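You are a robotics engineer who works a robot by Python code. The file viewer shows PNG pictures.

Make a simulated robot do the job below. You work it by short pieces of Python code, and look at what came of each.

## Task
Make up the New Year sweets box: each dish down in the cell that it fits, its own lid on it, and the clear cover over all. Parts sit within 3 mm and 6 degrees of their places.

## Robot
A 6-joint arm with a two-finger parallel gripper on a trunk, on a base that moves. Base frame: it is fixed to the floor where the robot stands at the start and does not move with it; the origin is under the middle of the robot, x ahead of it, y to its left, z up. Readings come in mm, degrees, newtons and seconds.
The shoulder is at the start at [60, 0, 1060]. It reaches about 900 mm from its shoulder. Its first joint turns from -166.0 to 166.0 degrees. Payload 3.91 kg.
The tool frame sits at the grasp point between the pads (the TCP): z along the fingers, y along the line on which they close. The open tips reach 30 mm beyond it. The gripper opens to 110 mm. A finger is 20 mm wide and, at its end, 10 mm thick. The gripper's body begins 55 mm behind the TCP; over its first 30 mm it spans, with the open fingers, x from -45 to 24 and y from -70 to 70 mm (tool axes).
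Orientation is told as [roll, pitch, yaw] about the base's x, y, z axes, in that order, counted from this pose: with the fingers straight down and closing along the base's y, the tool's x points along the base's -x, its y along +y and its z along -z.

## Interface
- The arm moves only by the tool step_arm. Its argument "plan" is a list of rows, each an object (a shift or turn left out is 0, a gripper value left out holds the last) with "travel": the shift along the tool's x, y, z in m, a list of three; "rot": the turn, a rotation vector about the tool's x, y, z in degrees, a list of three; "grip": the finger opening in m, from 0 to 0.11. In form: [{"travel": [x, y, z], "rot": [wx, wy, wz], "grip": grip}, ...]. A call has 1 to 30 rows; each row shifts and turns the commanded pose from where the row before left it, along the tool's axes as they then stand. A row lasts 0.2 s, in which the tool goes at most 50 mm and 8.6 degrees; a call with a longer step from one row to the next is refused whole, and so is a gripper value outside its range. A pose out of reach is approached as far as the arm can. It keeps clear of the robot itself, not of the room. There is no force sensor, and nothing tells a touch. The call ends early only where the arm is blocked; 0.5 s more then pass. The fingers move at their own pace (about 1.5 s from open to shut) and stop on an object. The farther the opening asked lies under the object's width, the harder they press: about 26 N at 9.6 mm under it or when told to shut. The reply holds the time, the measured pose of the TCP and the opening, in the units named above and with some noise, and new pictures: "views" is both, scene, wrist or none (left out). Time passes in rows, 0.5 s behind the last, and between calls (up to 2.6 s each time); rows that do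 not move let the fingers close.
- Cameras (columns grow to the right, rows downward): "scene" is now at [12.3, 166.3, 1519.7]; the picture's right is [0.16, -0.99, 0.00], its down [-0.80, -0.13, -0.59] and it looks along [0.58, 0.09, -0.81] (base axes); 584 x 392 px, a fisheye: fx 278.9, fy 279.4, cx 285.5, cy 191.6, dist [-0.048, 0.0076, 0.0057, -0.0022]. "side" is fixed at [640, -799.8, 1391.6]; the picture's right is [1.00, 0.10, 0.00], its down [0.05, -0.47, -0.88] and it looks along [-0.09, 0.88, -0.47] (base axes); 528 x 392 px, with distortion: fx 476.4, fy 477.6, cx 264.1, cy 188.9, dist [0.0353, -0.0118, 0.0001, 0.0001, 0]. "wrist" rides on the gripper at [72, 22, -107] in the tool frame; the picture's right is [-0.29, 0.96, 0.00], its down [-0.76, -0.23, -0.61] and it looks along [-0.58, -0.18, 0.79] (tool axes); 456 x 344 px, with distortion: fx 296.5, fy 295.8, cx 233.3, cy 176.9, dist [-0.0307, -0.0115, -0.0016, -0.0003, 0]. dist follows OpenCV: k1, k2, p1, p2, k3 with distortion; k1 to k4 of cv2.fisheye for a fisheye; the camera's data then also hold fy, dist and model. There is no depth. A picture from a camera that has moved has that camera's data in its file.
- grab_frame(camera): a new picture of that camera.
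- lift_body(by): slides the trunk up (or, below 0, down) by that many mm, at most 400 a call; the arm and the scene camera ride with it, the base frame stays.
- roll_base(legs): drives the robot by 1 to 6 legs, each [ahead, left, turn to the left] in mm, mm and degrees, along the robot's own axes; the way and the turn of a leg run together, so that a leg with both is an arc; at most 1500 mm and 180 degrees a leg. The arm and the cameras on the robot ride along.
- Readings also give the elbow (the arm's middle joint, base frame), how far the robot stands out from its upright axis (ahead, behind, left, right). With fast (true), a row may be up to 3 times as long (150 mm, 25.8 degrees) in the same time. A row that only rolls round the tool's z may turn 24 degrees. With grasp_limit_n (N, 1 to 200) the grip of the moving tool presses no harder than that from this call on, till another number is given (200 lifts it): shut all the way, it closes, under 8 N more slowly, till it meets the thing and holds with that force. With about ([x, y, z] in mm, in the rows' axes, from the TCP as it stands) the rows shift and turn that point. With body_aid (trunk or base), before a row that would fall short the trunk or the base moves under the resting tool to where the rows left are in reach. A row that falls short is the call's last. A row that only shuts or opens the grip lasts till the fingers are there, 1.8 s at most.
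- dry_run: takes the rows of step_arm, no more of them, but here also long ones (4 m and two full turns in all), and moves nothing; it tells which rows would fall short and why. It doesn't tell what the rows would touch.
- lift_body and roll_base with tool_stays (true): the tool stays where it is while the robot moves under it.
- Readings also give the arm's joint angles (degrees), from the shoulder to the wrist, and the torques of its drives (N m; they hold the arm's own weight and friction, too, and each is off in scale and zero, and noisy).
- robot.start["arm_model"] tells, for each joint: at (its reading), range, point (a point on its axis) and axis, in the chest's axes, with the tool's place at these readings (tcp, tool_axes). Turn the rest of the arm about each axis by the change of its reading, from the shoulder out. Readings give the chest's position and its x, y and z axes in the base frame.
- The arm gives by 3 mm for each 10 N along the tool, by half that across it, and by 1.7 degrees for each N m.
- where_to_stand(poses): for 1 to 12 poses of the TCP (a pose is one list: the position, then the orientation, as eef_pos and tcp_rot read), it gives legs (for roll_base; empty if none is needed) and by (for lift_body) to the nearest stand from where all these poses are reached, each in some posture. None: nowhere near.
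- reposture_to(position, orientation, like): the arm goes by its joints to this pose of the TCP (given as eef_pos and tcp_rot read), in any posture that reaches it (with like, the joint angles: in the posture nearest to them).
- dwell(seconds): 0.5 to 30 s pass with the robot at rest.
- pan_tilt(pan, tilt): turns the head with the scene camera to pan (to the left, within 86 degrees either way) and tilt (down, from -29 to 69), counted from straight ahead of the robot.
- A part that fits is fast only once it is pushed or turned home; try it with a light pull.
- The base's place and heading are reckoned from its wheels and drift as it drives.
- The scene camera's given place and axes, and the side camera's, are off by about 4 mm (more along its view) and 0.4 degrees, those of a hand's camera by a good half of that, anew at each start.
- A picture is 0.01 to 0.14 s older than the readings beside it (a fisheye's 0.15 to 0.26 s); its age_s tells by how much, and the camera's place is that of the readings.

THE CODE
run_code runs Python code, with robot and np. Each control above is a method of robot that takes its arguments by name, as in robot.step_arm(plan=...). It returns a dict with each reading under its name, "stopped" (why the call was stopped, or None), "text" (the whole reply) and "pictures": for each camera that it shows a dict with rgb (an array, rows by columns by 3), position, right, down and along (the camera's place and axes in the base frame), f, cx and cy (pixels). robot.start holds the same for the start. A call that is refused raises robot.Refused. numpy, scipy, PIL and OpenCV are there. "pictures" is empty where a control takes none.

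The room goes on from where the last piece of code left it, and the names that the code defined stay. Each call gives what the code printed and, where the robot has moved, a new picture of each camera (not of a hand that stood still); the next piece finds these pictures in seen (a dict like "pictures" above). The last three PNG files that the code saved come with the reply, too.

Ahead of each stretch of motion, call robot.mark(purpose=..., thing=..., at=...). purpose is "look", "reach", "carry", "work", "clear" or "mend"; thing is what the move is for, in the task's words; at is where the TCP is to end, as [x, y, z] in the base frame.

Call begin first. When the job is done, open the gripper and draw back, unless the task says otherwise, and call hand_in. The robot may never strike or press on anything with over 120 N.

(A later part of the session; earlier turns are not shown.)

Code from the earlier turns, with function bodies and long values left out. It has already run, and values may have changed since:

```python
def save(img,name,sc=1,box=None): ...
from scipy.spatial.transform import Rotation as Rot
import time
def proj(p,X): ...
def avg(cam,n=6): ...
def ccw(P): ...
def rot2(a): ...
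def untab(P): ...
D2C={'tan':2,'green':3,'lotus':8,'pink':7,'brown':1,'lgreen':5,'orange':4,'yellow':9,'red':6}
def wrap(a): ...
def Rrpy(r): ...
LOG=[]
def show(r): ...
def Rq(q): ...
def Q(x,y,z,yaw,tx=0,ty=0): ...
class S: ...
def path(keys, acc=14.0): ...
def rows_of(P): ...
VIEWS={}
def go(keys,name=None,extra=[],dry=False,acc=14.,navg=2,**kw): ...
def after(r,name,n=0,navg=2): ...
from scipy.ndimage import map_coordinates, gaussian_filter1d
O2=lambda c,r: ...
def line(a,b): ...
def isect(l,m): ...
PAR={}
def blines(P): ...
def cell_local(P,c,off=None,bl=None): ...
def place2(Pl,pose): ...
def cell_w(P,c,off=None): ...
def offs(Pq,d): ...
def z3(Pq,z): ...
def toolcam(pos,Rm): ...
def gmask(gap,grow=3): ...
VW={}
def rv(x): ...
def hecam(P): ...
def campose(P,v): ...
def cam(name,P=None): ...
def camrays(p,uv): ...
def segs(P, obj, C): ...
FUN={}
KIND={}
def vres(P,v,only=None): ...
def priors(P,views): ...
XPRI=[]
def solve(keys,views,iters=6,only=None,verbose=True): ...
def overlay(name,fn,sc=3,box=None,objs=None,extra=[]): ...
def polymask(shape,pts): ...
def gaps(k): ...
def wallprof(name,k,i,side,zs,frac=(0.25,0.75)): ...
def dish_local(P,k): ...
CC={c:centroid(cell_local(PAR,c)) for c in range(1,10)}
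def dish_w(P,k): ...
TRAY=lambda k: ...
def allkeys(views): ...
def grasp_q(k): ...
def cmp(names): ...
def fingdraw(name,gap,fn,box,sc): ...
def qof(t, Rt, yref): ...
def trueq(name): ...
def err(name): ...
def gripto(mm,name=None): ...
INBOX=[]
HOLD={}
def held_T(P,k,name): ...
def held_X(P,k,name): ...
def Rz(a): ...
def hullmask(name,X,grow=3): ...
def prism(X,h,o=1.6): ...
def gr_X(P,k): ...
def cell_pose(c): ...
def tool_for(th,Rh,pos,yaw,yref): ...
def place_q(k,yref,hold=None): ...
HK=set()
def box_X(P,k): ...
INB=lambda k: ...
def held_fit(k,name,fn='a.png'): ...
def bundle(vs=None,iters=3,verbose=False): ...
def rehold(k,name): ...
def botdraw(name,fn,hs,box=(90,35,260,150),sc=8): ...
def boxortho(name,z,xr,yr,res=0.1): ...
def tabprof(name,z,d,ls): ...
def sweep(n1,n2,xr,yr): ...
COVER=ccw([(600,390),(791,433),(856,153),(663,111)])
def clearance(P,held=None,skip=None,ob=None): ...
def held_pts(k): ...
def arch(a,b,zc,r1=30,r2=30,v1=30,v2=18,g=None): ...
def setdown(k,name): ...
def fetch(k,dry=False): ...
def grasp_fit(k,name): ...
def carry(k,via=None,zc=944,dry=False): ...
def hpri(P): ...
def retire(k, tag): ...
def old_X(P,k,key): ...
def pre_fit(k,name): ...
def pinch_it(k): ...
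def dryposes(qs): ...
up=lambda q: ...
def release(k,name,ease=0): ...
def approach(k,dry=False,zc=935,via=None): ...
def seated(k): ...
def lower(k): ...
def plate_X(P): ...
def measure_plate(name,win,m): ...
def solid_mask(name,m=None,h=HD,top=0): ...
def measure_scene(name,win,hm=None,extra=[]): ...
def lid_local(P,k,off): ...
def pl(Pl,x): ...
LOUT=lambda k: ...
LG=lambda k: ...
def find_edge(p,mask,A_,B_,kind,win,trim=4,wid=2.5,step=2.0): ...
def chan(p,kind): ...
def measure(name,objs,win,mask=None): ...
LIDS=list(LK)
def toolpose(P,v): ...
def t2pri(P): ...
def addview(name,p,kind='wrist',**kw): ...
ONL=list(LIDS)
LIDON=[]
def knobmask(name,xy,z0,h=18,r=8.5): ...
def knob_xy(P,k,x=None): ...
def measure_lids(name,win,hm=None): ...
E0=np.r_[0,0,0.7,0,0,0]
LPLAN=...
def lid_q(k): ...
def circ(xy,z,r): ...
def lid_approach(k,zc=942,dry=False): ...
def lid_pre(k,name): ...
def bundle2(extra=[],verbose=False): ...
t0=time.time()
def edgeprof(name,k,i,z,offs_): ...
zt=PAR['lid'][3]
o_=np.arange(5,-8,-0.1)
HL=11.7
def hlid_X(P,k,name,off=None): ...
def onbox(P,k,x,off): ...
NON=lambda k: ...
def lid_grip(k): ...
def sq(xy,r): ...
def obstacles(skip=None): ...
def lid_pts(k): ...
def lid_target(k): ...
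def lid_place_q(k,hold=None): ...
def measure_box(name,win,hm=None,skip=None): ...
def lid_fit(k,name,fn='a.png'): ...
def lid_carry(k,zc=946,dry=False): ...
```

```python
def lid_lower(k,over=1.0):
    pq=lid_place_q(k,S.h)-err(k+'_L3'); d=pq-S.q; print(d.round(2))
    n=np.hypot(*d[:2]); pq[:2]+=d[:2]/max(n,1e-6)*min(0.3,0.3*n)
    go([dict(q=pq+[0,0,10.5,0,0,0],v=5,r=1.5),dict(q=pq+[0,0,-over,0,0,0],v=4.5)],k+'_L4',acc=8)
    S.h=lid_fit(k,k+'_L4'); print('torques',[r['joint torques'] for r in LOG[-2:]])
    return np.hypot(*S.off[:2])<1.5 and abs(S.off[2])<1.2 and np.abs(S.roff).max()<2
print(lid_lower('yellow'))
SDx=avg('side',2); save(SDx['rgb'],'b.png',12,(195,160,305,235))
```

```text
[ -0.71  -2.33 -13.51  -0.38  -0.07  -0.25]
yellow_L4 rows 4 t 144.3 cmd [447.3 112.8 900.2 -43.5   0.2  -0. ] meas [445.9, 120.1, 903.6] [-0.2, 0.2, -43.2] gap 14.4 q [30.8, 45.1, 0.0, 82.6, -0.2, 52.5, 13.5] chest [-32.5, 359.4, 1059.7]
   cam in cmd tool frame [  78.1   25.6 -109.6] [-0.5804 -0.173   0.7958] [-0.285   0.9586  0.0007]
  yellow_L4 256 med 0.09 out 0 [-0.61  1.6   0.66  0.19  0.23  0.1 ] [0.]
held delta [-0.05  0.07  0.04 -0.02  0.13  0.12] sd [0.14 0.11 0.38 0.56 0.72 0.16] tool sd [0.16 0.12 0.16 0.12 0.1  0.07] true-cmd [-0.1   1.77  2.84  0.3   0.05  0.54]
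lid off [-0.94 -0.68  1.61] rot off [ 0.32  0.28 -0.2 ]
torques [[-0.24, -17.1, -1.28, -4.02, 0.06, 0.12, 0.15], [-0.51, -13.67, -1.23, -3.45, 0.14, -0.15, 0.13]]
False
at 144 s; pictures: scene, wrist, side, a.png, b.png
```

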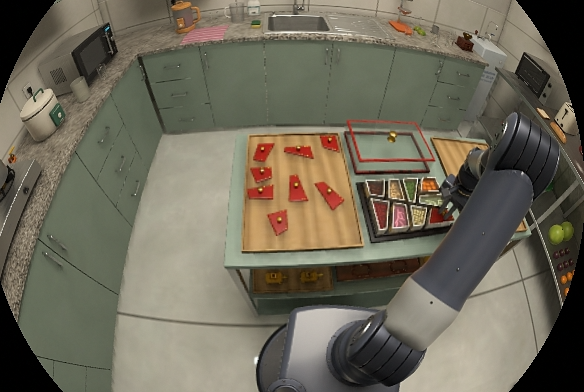

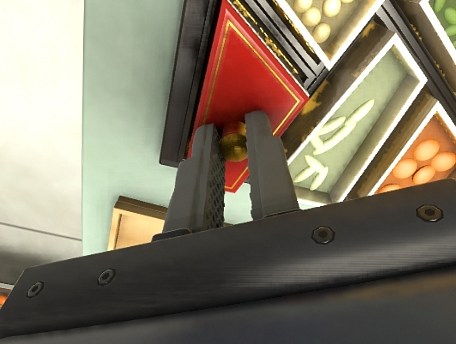

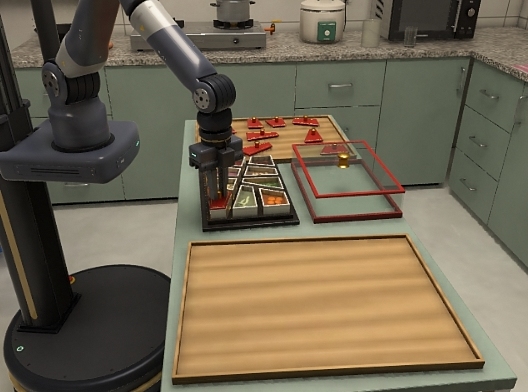

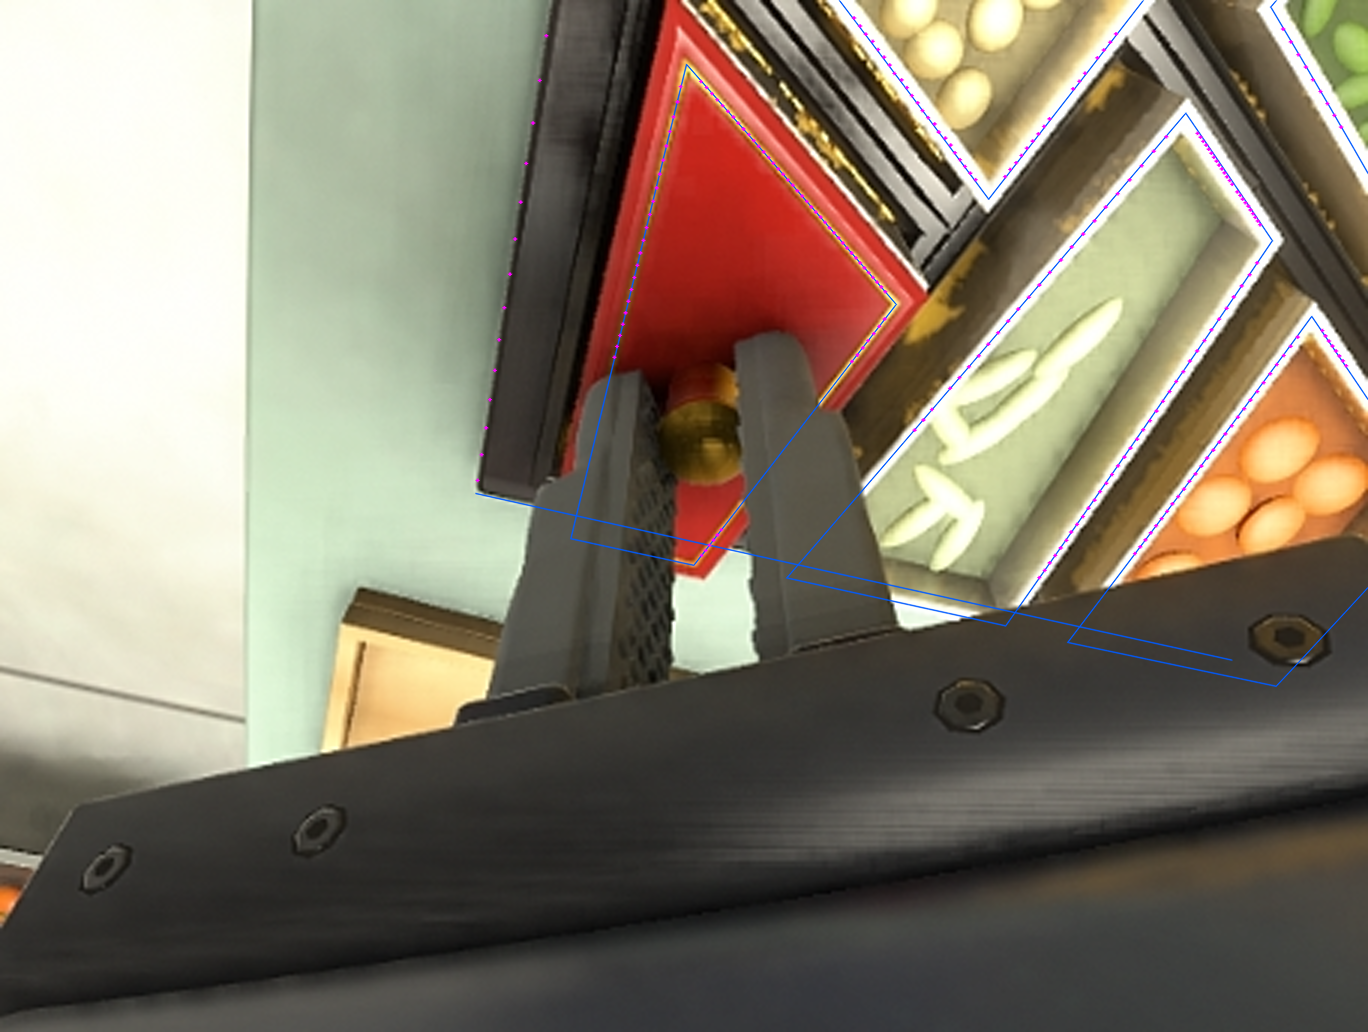

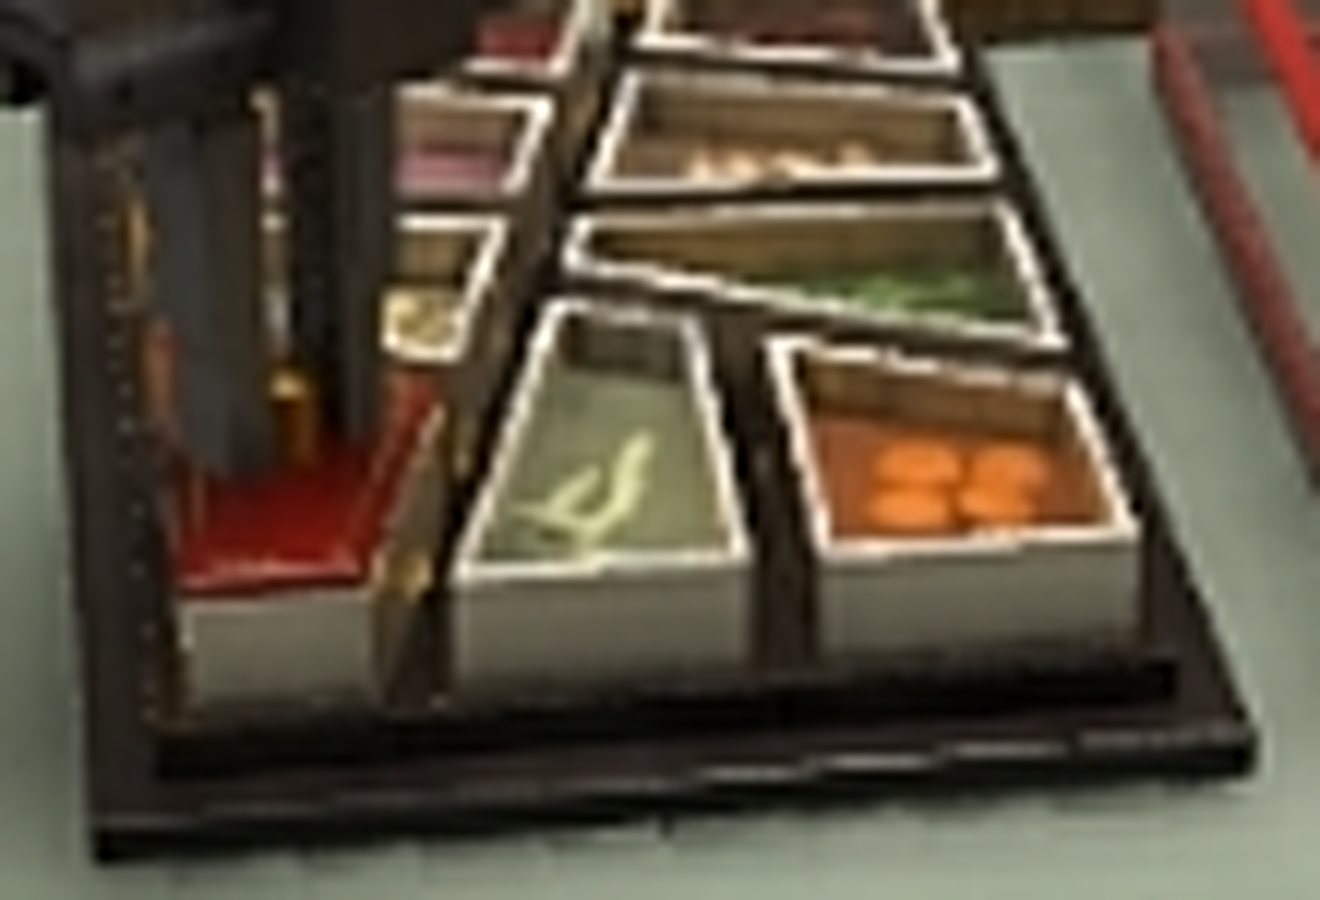

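```python
PAR['zon'][:]=867.8
def lid_release(k,ease=0):
    t,Rm=held_T(PAR,'L'+k,k+'_L4'); cp=cell_pose(D2C[k])
    PAR['N'+k]=np.r_[(t[:2]-cp[:2])@rot2(PAR['box'][2]),wrap(np.degrees(np.arctan2(Rm[1,0],Rm[0,0]))-cp[2])]; LIDON.append(k)
    robot.mark(purpose='clear',thing='lid of the '+k+' dish',at=[float(x) for x in S.q[:3]+[0,0,ease]])
    rows=([{'travel':[float(x) for x in Rq(S.q).T@[0,0,ease/1000]]}] if ease else [])+[{'grip':0.032}]
    r=robot.step_arm(plan=rows); S.q[2]+=ease; S.grip=32.; after(r,None); print('on dish',PAR['N'+k].round(2),'dish',PAR['B'+k].round(2))
E0=np.r_[0,0.5,0.4,0.15,0.05,0.1]
lid_release('yellow',1.5); print(lid_approach('lgreen'))
```

```text
None rows 0 t 145.2 cmd [447.3 112.8 901.7 -43.5   0.2  -0. ] meas [447.2, 120.2, 903.6] [-0.2, 0.2, -43.2] gap 31.3 q [30.8, 45.1, 0.0, 82.5, -0.2, 52.6, 13.5] chest [-32.1, 359.2, 1059.5]
on dish [-0.54 -0.2  -0.09] dish [0.53 0.22 0.11]
13 rows; clearance {'knob yellow': 17.1, 'trayknob lgreen': 16.1}
lgreen_L1 rows 13 t 148.7 cmd [492.1 478.2 897.5 -30.2  -0.   -0.1] meas [488.6, 485.6, 898.0] [0.0, -0.2, -29.9] gap 31.3 q [-14.2, 44.9, 0.0, 84.1, -0.3, 50.7, 45.3] chest [-32.8, 360.5, 1061.3]
   cam in cmd tool frame [  78.1   26.5 -105.9] [-0.5852 -0.1737  0.7921] [-0.2852  0.9584 -0.0006]
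  lgreen_L1 111 med 0.08 out 0 [-0.9   0.96  0.46  0.05  0.05  0.01] [0.]
points [40, 35, 7, 11] lid moved [ 0.81 -0.53  0.09] true-cmd [ 0.44  0.78 -0.35  0.19  0.04 -0.05]
True
at 149 s; pictures: scene, wrist, side, a.png
```

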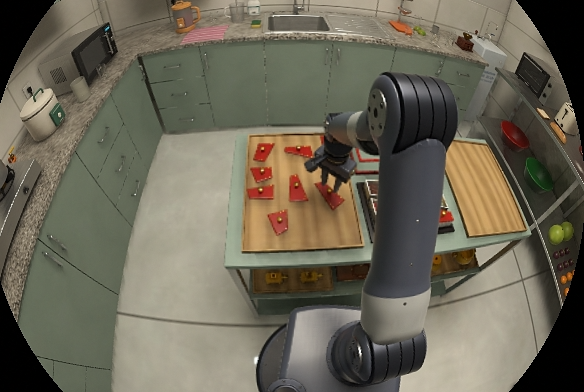

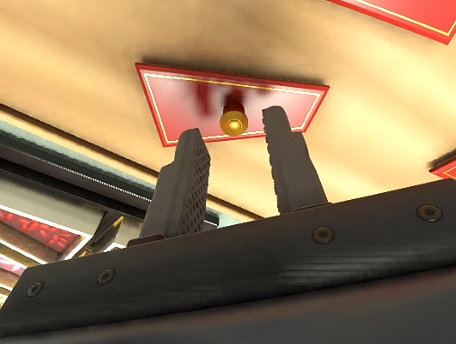

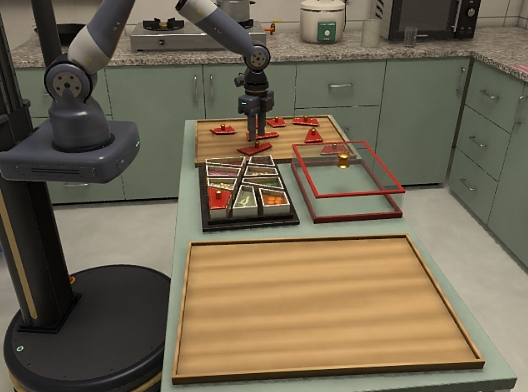

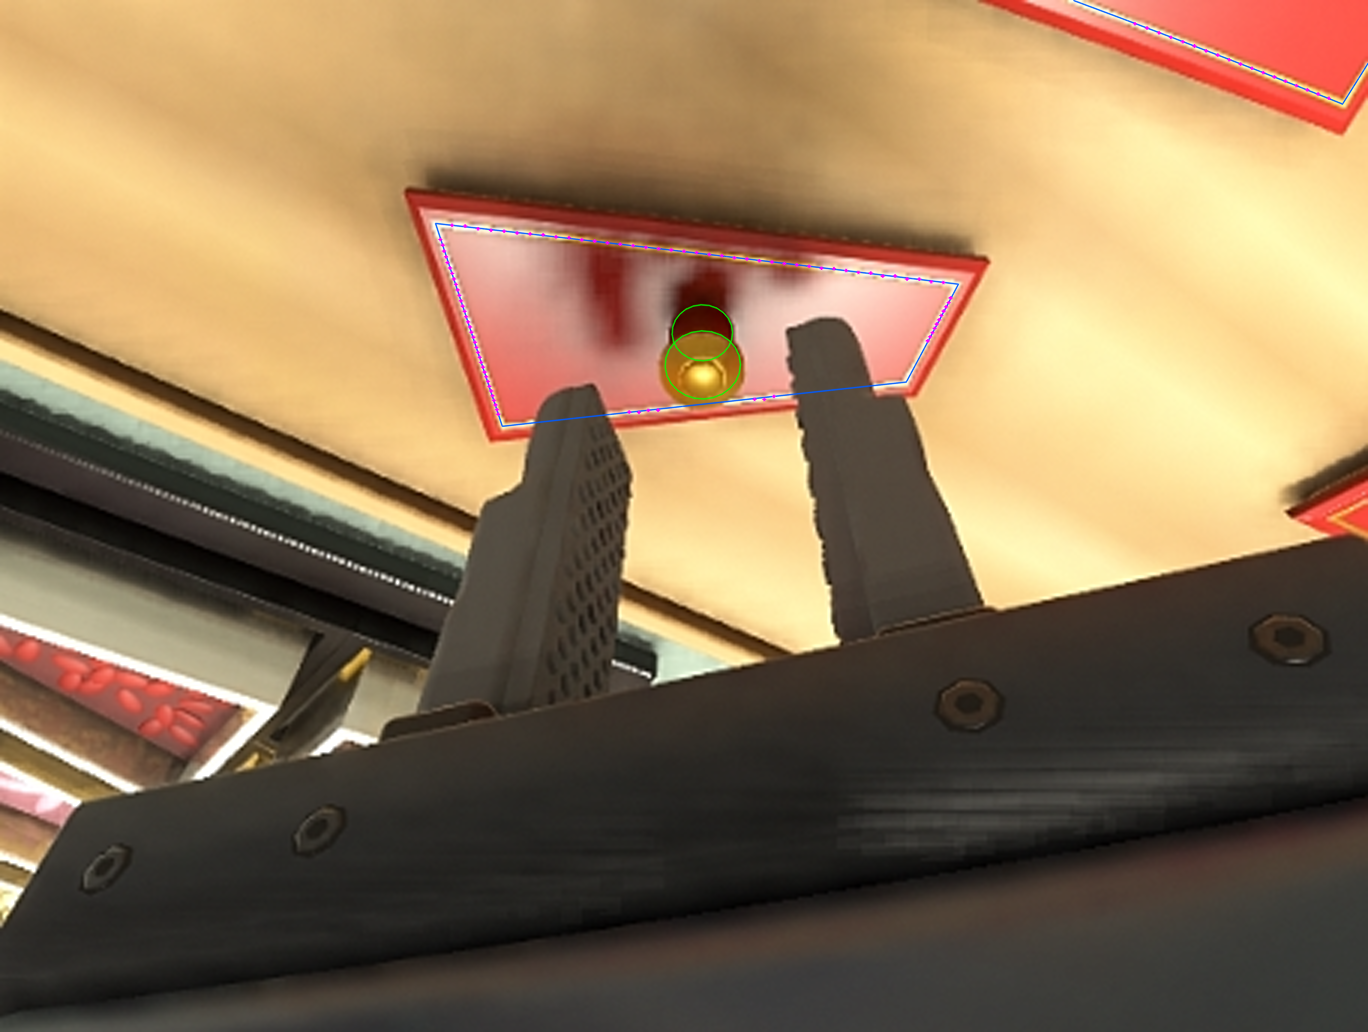

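```python
EB=np.r_[0.2,1.8,0.3,0.3,0,0.1]
def lid_carry(k,zc=946,dry=False,r1=50):
    pq=lid_place_q(k); hv=pq-EB+[0,0,12.5,0,0,0]; q0=S.q.copy()
    ks=arch(q0,hv,zc,r1=r1,r2=20,v1=32,v2=15)
    P=path(ks,13); cl=clearance(P,lid_pts(k)); print(len(P)-1,'rows; clearance',cl)
    if dry or min([v for n,v in cl.items() if n!=k]+[99])<9: print('not run'); return go(ks,dry=True,acc=13)
    robot.mark(purpose='carry',thing='lid of the '+k+' dish',at=[float(x) for x in pq[:3]])
    r=go(ks,k+'_L3',acc=13)
    if r['stopped']: return
    S.h=lid_fit(k,k+'_L3')
def lid_lower(k,over=1.0):
    pq=lid_place_q(k,S.h)-err(k+'_L3'); d=pq-S.q; print(d.round(2))
    go([dict(q=pq+[0,0,9,0,0,0],v=5,r=1.5),dict(q=pq+[0,0,-over,0,0,0],v=4.5)],k+'_L4',acc=8)
    S.h=lid_fit(k,k+'_L4','b.png'); print('torques',[r['joint torques'] for r in LOG[-2:]])
    return np.hypot(*S.off[:2])<1.5 and abs(S.off[2])<1.0 and np.abs(S.roff).max()<2
if lid_grip('lgreen'): lid_carry('lgreen')
```

```text
lgreen_L2 rows 6 t 150.6 cmd [492.6 477.5 871.  -30.2  -0.    0. ] meas [490.3, 486.9, 873.1] [-0.1, -0.2, -29.9] gap 14.4 q [-14.2, 47.8, 0.0, 84.3, -0.3, 47.6, 45.3] chest [-32.8, 360.5, 1061.3]
   cam in cmd tool frame [  79.5   27.5 -107.8] [-0.587  -0.1741  0.7907] [-0.2853  0.9583 -0.0009]
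  lgreen_L2 113 med 0.04 out 0 [-0.18  0.04 -0.34 -0.01  0.01  0.01] [0.]
lid moved [ 0.52  0.46 -0.08] true-cmd [ 0.66  1.29  0.96  0.18  0.1  -0.25] knob foot in tool [-0.1 -0.  36.4] points [37, 39, 1, 20] [-0.29, -16.79, -1.34, -3.71, 0.08, 0.06, 0.16]
13 rows; clearance {'green': 16.3, 'lotus': 15.6, 'lgreen': 6.2, 'orange': 14.6, 'yellow': 13.4}
lgreen_L3 rows 13 t 154.2 cmd [505.5 136.1 916.4  22.3   0.1  -0.3] meas [504.8, 143.3, 920.6] [0.1, -0.3, 22.6] gap 14.4 q [25.6, 48.3, 0.0, 72.8, 0.4, 58.8, -47.3] chest [-33.3, 359.3, 1060.9]
   cam in cmd tool frame [  71.1   29.1 -109.5] [-0.5818 -0.1717  0.795 ] [-0.2854  0.9584 -0.0019]
  lgreen_L3 361 med 0.13 out 0 [-0.93  1.78  0.43 -0.03 -0.06 -0.16] [0.]
held delta [-0.04 -0.02 -0.01 -0.07  0.   -0.05] sd [0.15 0.21 0.16 0.41 0.83 0.25] tool sd [0.11 0.11 0.15 0.08 0.1  0.03] true-cmd [-0.66  1.97  2.65  0.02 -0.03  0.05]
lid off [-0.82  0.21 14.86] rot off [ 0.11 -0.01 -0.23]
at 154 s; pictures: scene, wrist, side, b.png, a.png
```

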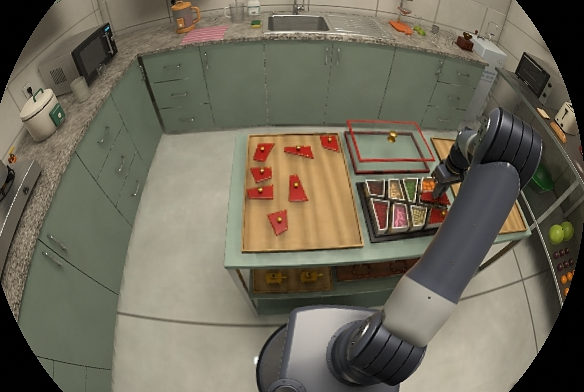

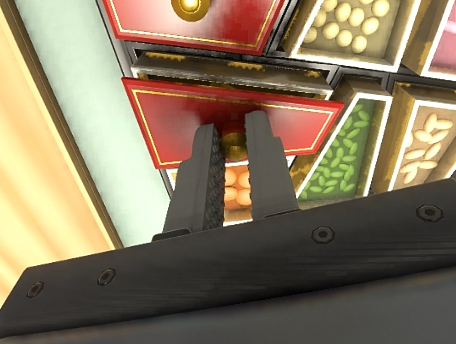

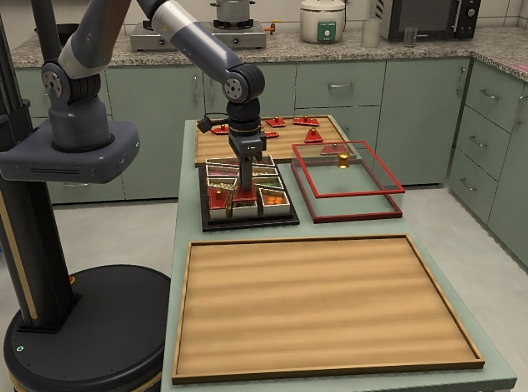

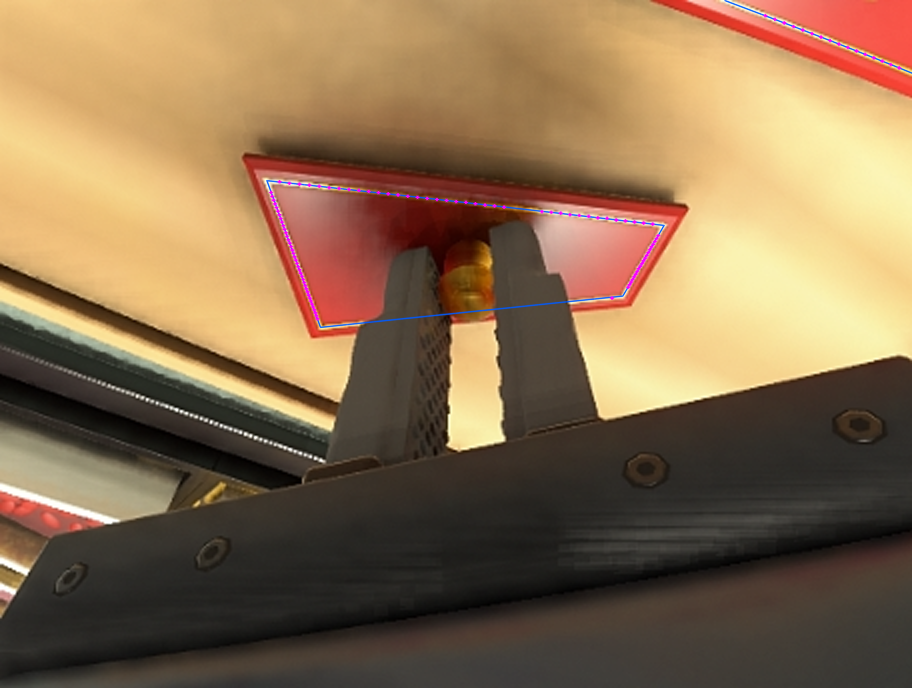

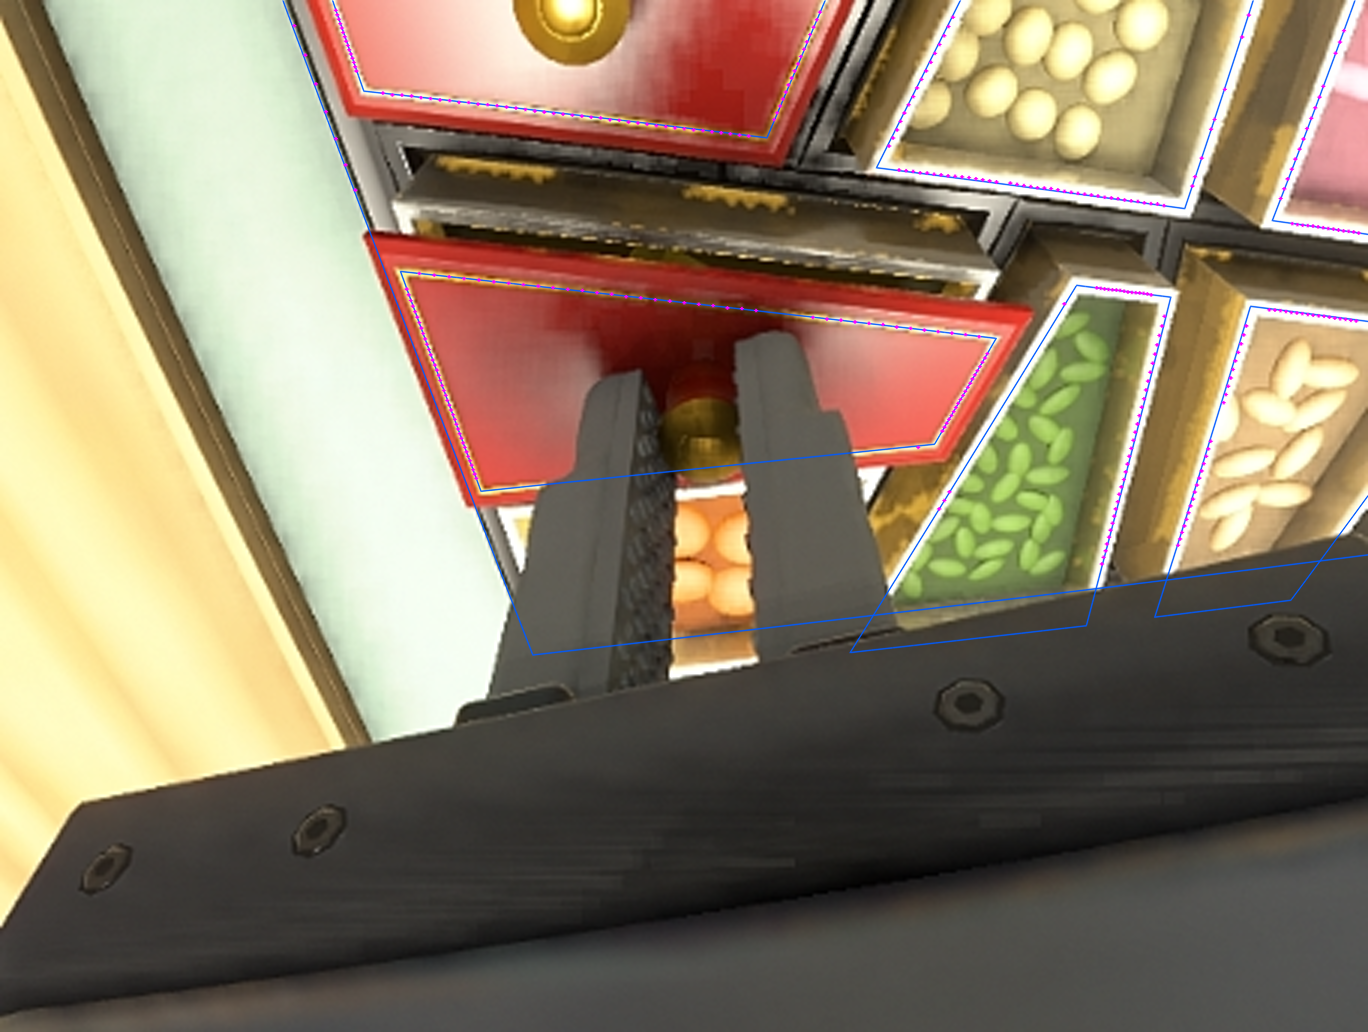

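```python
bundle2(); S.h=lid_fit('lgreen','lgreen_L3',None)
def lid_lower(k,over=1.0):
    e=err(k+'_L3'); e[2]=(e[2]+0.8)/2
    pq=lid_place_q(k,S.h)-e; d=pq-S.q; print(d.round(2))
    go([dict(q=pq+[0,0,9,0,0,0],v=5,r=1.5),dict(q=pq+[0,0,-over,0,0,0],v=4.5)],k+'_L4',acc=8)
    S.h=lid_fit(k,k+'_L4','b.png'); print('torques',[r['joint torques'] for r in LOG[-2:]])
    return np.hypot(*S.off[:2])<1.5 and abs(S.off[2])<1.0 and np.abs(S.roff).max()<2
ok=lid_lower('lgreen'); print(ok)
lid_approach('orange',dry=True)
```

```text
{'lid': array([  1.02, 831.34,   5.63, 835.47]), 'T2': array([ 2.83, -6.17,  0.04,  0.02,  0.04, -0.23]), 'hd': array([33.28]), 'zon': array([867.84])} {'tan': [-0.1, -0.4, 0.1], 'green': [-0.1, -0.4, -0.1], 'lotus': [0.4, -0.2, -0.2], 'brown': [0.5, -0.0, -0.2], 'pink': [0.5, -0.2, 0.1], 'orange': [-0.6, -0.6, 0.2], 'lgreen': [0.5, 0.0, -0.1], 'yellow': [0.5, 0.2, 0.1], 'red': [0.6, 0.4, -0.2]} {'yellow': [-0.3, -0.7, -0.1]}
  lgreen_L3 362 med 0.07 out 0 [-0.14  0.59  0.49  0.01  0.12 -0.04] [0.]
held delta [-0.04 -0.02 -0.01 -0.07  0.   -0.05] sd [0.15 0.21 0.16 0.41 0.83 0.25] tool sd [0.11 0.1  0.13 0.07 0.1  0.03] true-cmd [-0.27  1.76  2.72  0.15 -0.15  0.26]
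lid off [-0.67  0.45 14.88] rot off [ 0.14  0.23 -0.17]
[  0.5   -0.36 -13.93   0.17   0.22  -0.16]
lgreen_L4 rows 4 t 155.5 cmd [506.  135.7 901.5  22.5   0.3  -0.5] meas [505.2, 143.9, 905.1] [-0.4, -0.5, 22.5] gap 14.4 q [25.5, 49.5, 0.0, 73.6, 0.2, 56.2, -47.2] chest [-33.4, 359.2, 1061.0]
   cam in cmd tool frame [  70.8   30.6 -110. ] [-0.5824 -0.1781  0.7931] [-0.2897  0.9571  0.0022]
  lgreen_L4 344 med 0.06 out 0 [ 0.02  0.29 -0.41 -0.04  0.08  0.07] [0.]
held delta [-0.05  0.02 -0.02 -0.22  0.11 -0.18] sd [0.15 0.21 0.16 0.41 0.82 0.25] tool sd [0.08 0.08 0.12 0.07 0.1  0.03] true-cmd [-0.12  2.15  2.58 -0.01  0.19  0.14]
lid off [ 0.26  0.28 -0.16] rot off [-0.17 -0.09 -0.03]
torques [[-0.43, -18.12, -1.27, -4.47, 0.01, 0.06, 0.17], [-0.14, -15.95, -1.32, -3.71, 0.22, -0.08, 0.08]]
True
14 rows; clearance {'trayknob orange': 13.3}
14 every row is in reach
at 155 s; pictures: scene, wrist, side, b.png
```

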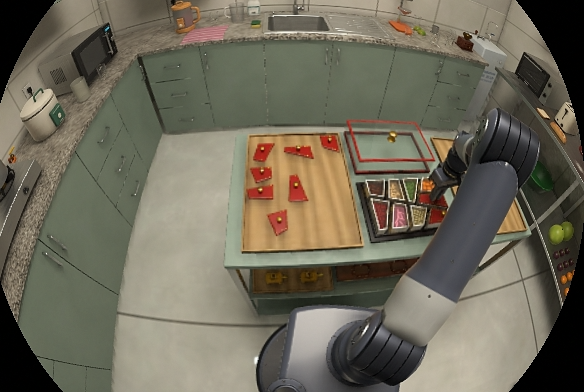

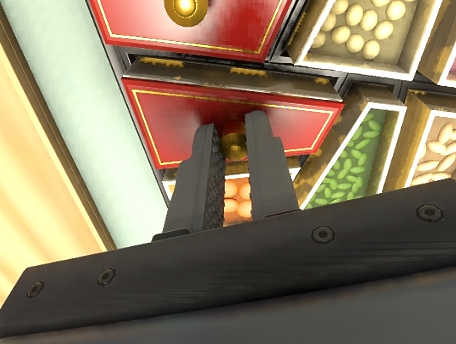

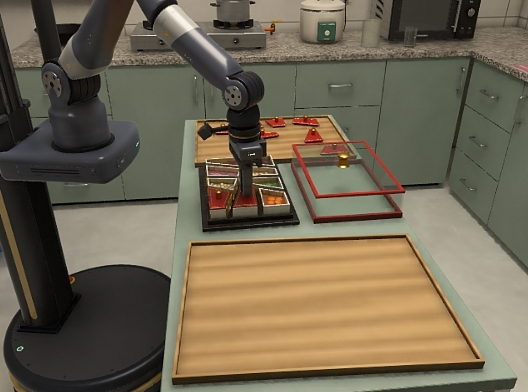

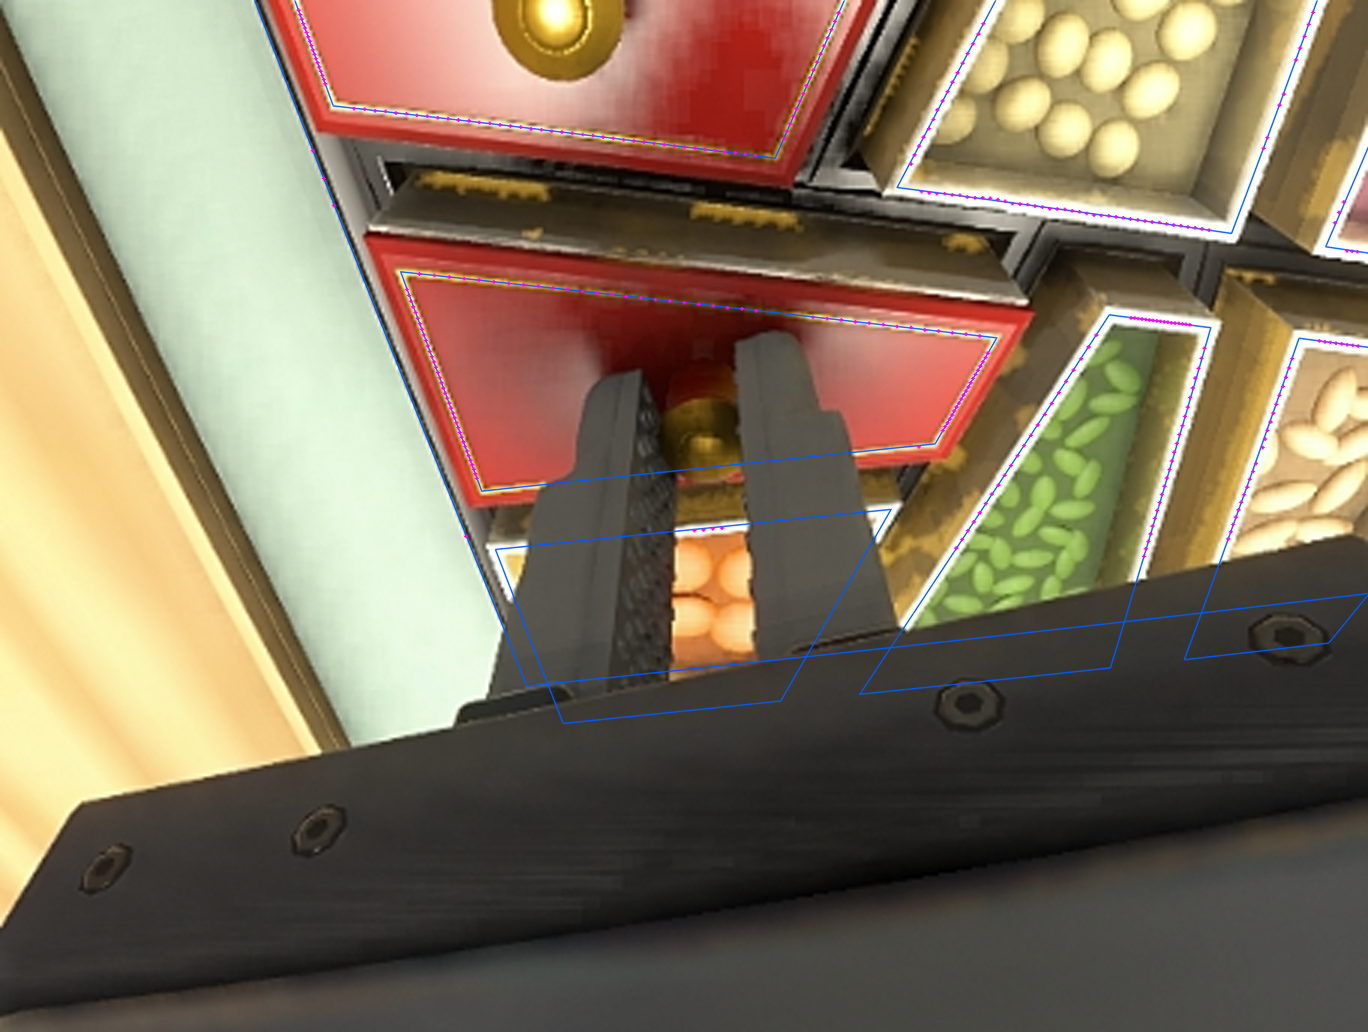

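```python
lid_release('lgreen',1.0); print(lid_approach('orange',zc=946))
```

```text
None rows 0 t 156.2 cmd [506.  135.7 902.5  22.5   0.3  -0.5] meas [505.1, 143.6, 904.0] [-0.3, -0.7, 22.6] gap 32.8 q [25.5, 49.6, 0.0, 73.6, 0.3, 56.2, -47.2] chest [-33.3, 359.2, 1060.9]
on dish [ 0.82  0.2  -0.1 ] dish [ 0.49  0.   -0.07]
14 rows; clearance {'knob lgreen': 16.7, 'trayknob orange': 14.9}
orange_L1 rows 14 t 160.0 cmd [710.7 491.4 898.8  10.8  -0.  -14.1] meas [708.9, 500.4, 900.2] [-0.1, -13.9, 11.2] gap 32.8 q [-10.6, 69.0, 0.0, 36.4, -0.2, 60.5, 0.5] chest [-32.8, 360.0, 1059.9]
   cam in cmd tool frame [  73.    30.6 -108.3] [-0.5797 -0.1744  0.7958] [-0.2858  0.9583  0.0019]
  orange_L1 132 med 0.07 out 0 [-1.22 -0.24 -0.12 -0.02 -0.06  0.05] [0.]
points [29, 27, 22, 40] lid moved [ 0.86  0.08 -0.23] true-cmd [-0.96  1.08  0.47  0.2   0.22  0.25]
True
at 160 s; pictures: scene, wrist, side, a.png
```

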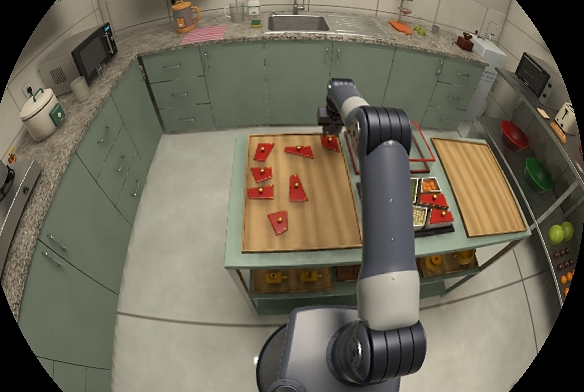

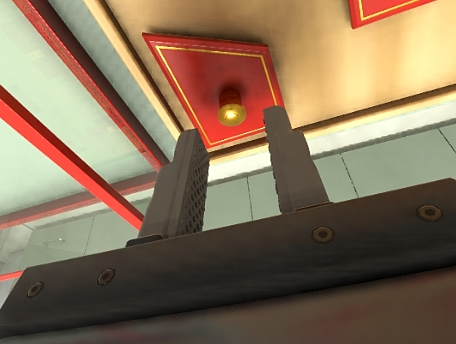

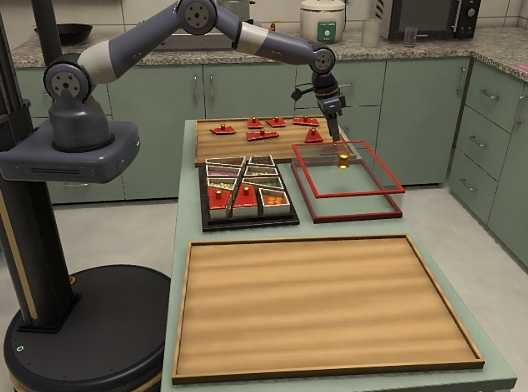

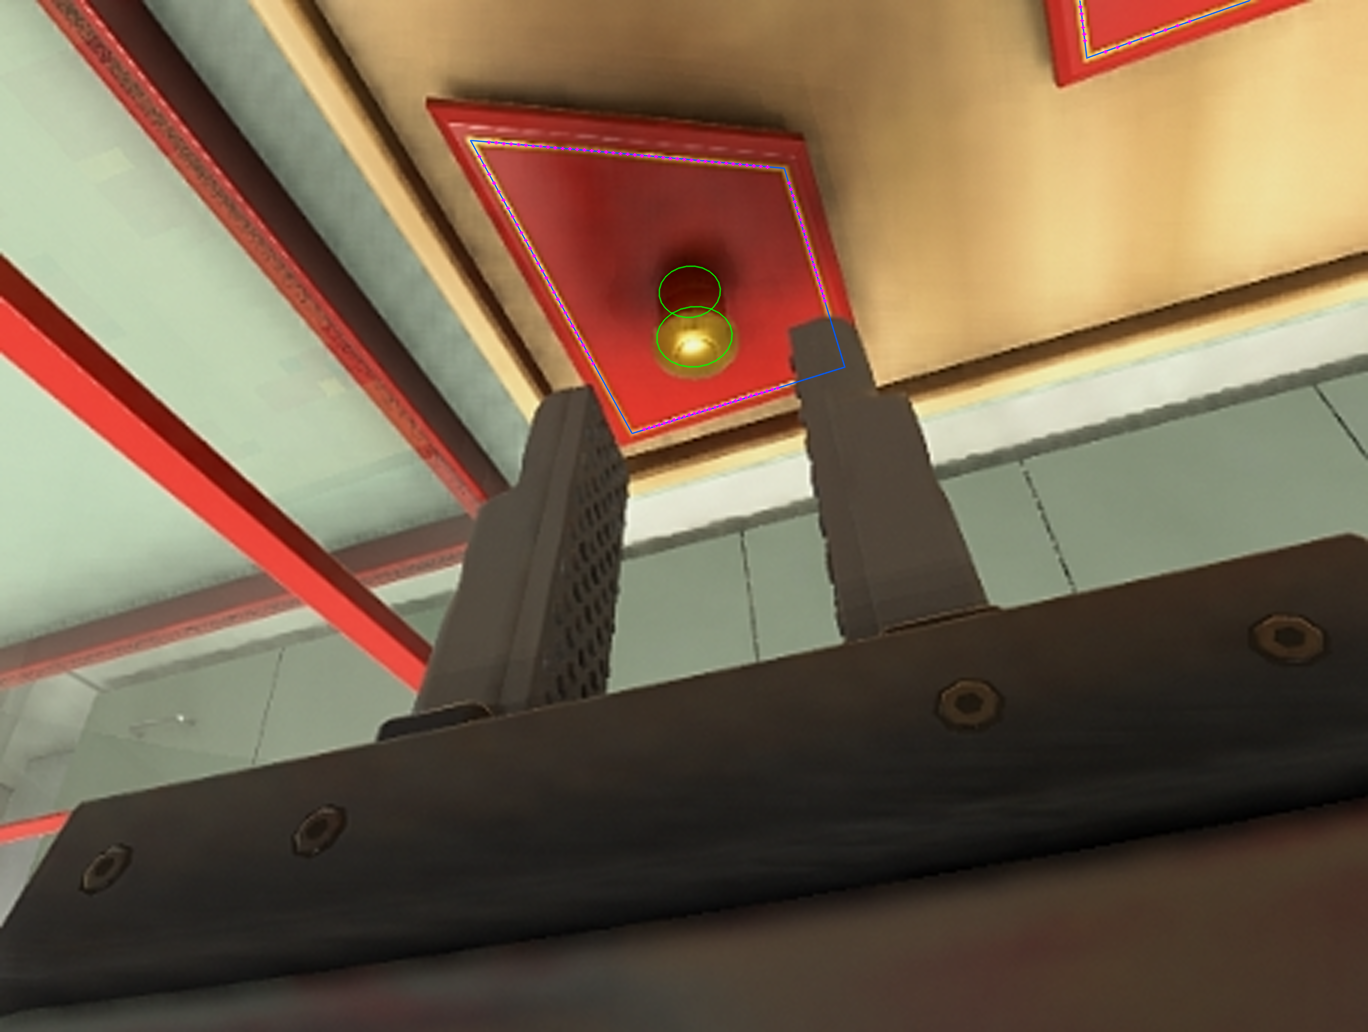

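```python
if lid_grip('orange'): lid_carry('orange',zc=962,r1=26)
```

```text
orange_L2 rows 6 t 161.9 cmd [712.2 491.  871.8  10.8  -0.2 -14.2] meas [710.2, 499.9, 872.5] [0.5, -13.9, 11.1] gap 14.7 q [-10.4, 71.5, 0.0, 36.2, 0.4, 58.3, 0.1] chest [-32.8, 360.0, 1059.9]
   cam in cmd tool frame [  72.9   30.3 -107. ] [-0.5786 -0.17    0.7976] [-0.2855  0.9584 -0.0027]
  orange_L2 108 med 0.05 out 0 [-1.04 -0.29  0.29 -0.05  0.    0.05] [0.]
lid moved [ 0.2   0.37 -0.09] true-cmd [-0.54  1.29 -0.6   0.25 -0.06  0.4 ] knob foot in tool [ 2.2 -0.2 36.2] points [21, 1, 19, 40] [-0.43, -23.32, -1.25, -5.7, 0.03, -0.22, 0.16]
18 rows; clearance {'green': 17.5, 'orange': 6.3, 'lgreen': 12.5}
orange_L3 rows 18 t 165.9 cmd [568.7 142.9 915.7 -78.9  -0.2 -13.9] meas [566.2, 150.6, 917.3] [-0.1, -14.1, -78.6] gap 14.7 q [18.0, 53.0, 0.0, 65.4, -15.0, 55.6, 69.5] chest [-33.1, 359.9, 1059.2]
   cam in cmd tool frame [  78.9   21.3 -108.9] [-0.5836 -0.1745  0.793 ] [-0.285   0.9585  0.0012]
  orange_L3 197 med 0.13 out 3 [-1.31  1.29  0.22 -0.09 -0.01 -0.04] [0.]
held delta [ 0.02 -0.02  0.18 -0.02  0.3   0.04] sd [0.12 0.11 0.28 0.51 0.37 0.23] tool sd [0.18 0.18 0.3  0.12 0.12 0.1 ] true-cmd [-1.07  1.51  0.46  0.15  0.3  -0.07]
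lid off [-1.47 -0.39 12.51] rot off [ 0.07  0.29 -0.21]
at 166 s; pictures: scene, wrist, side, b.png, a.png
```

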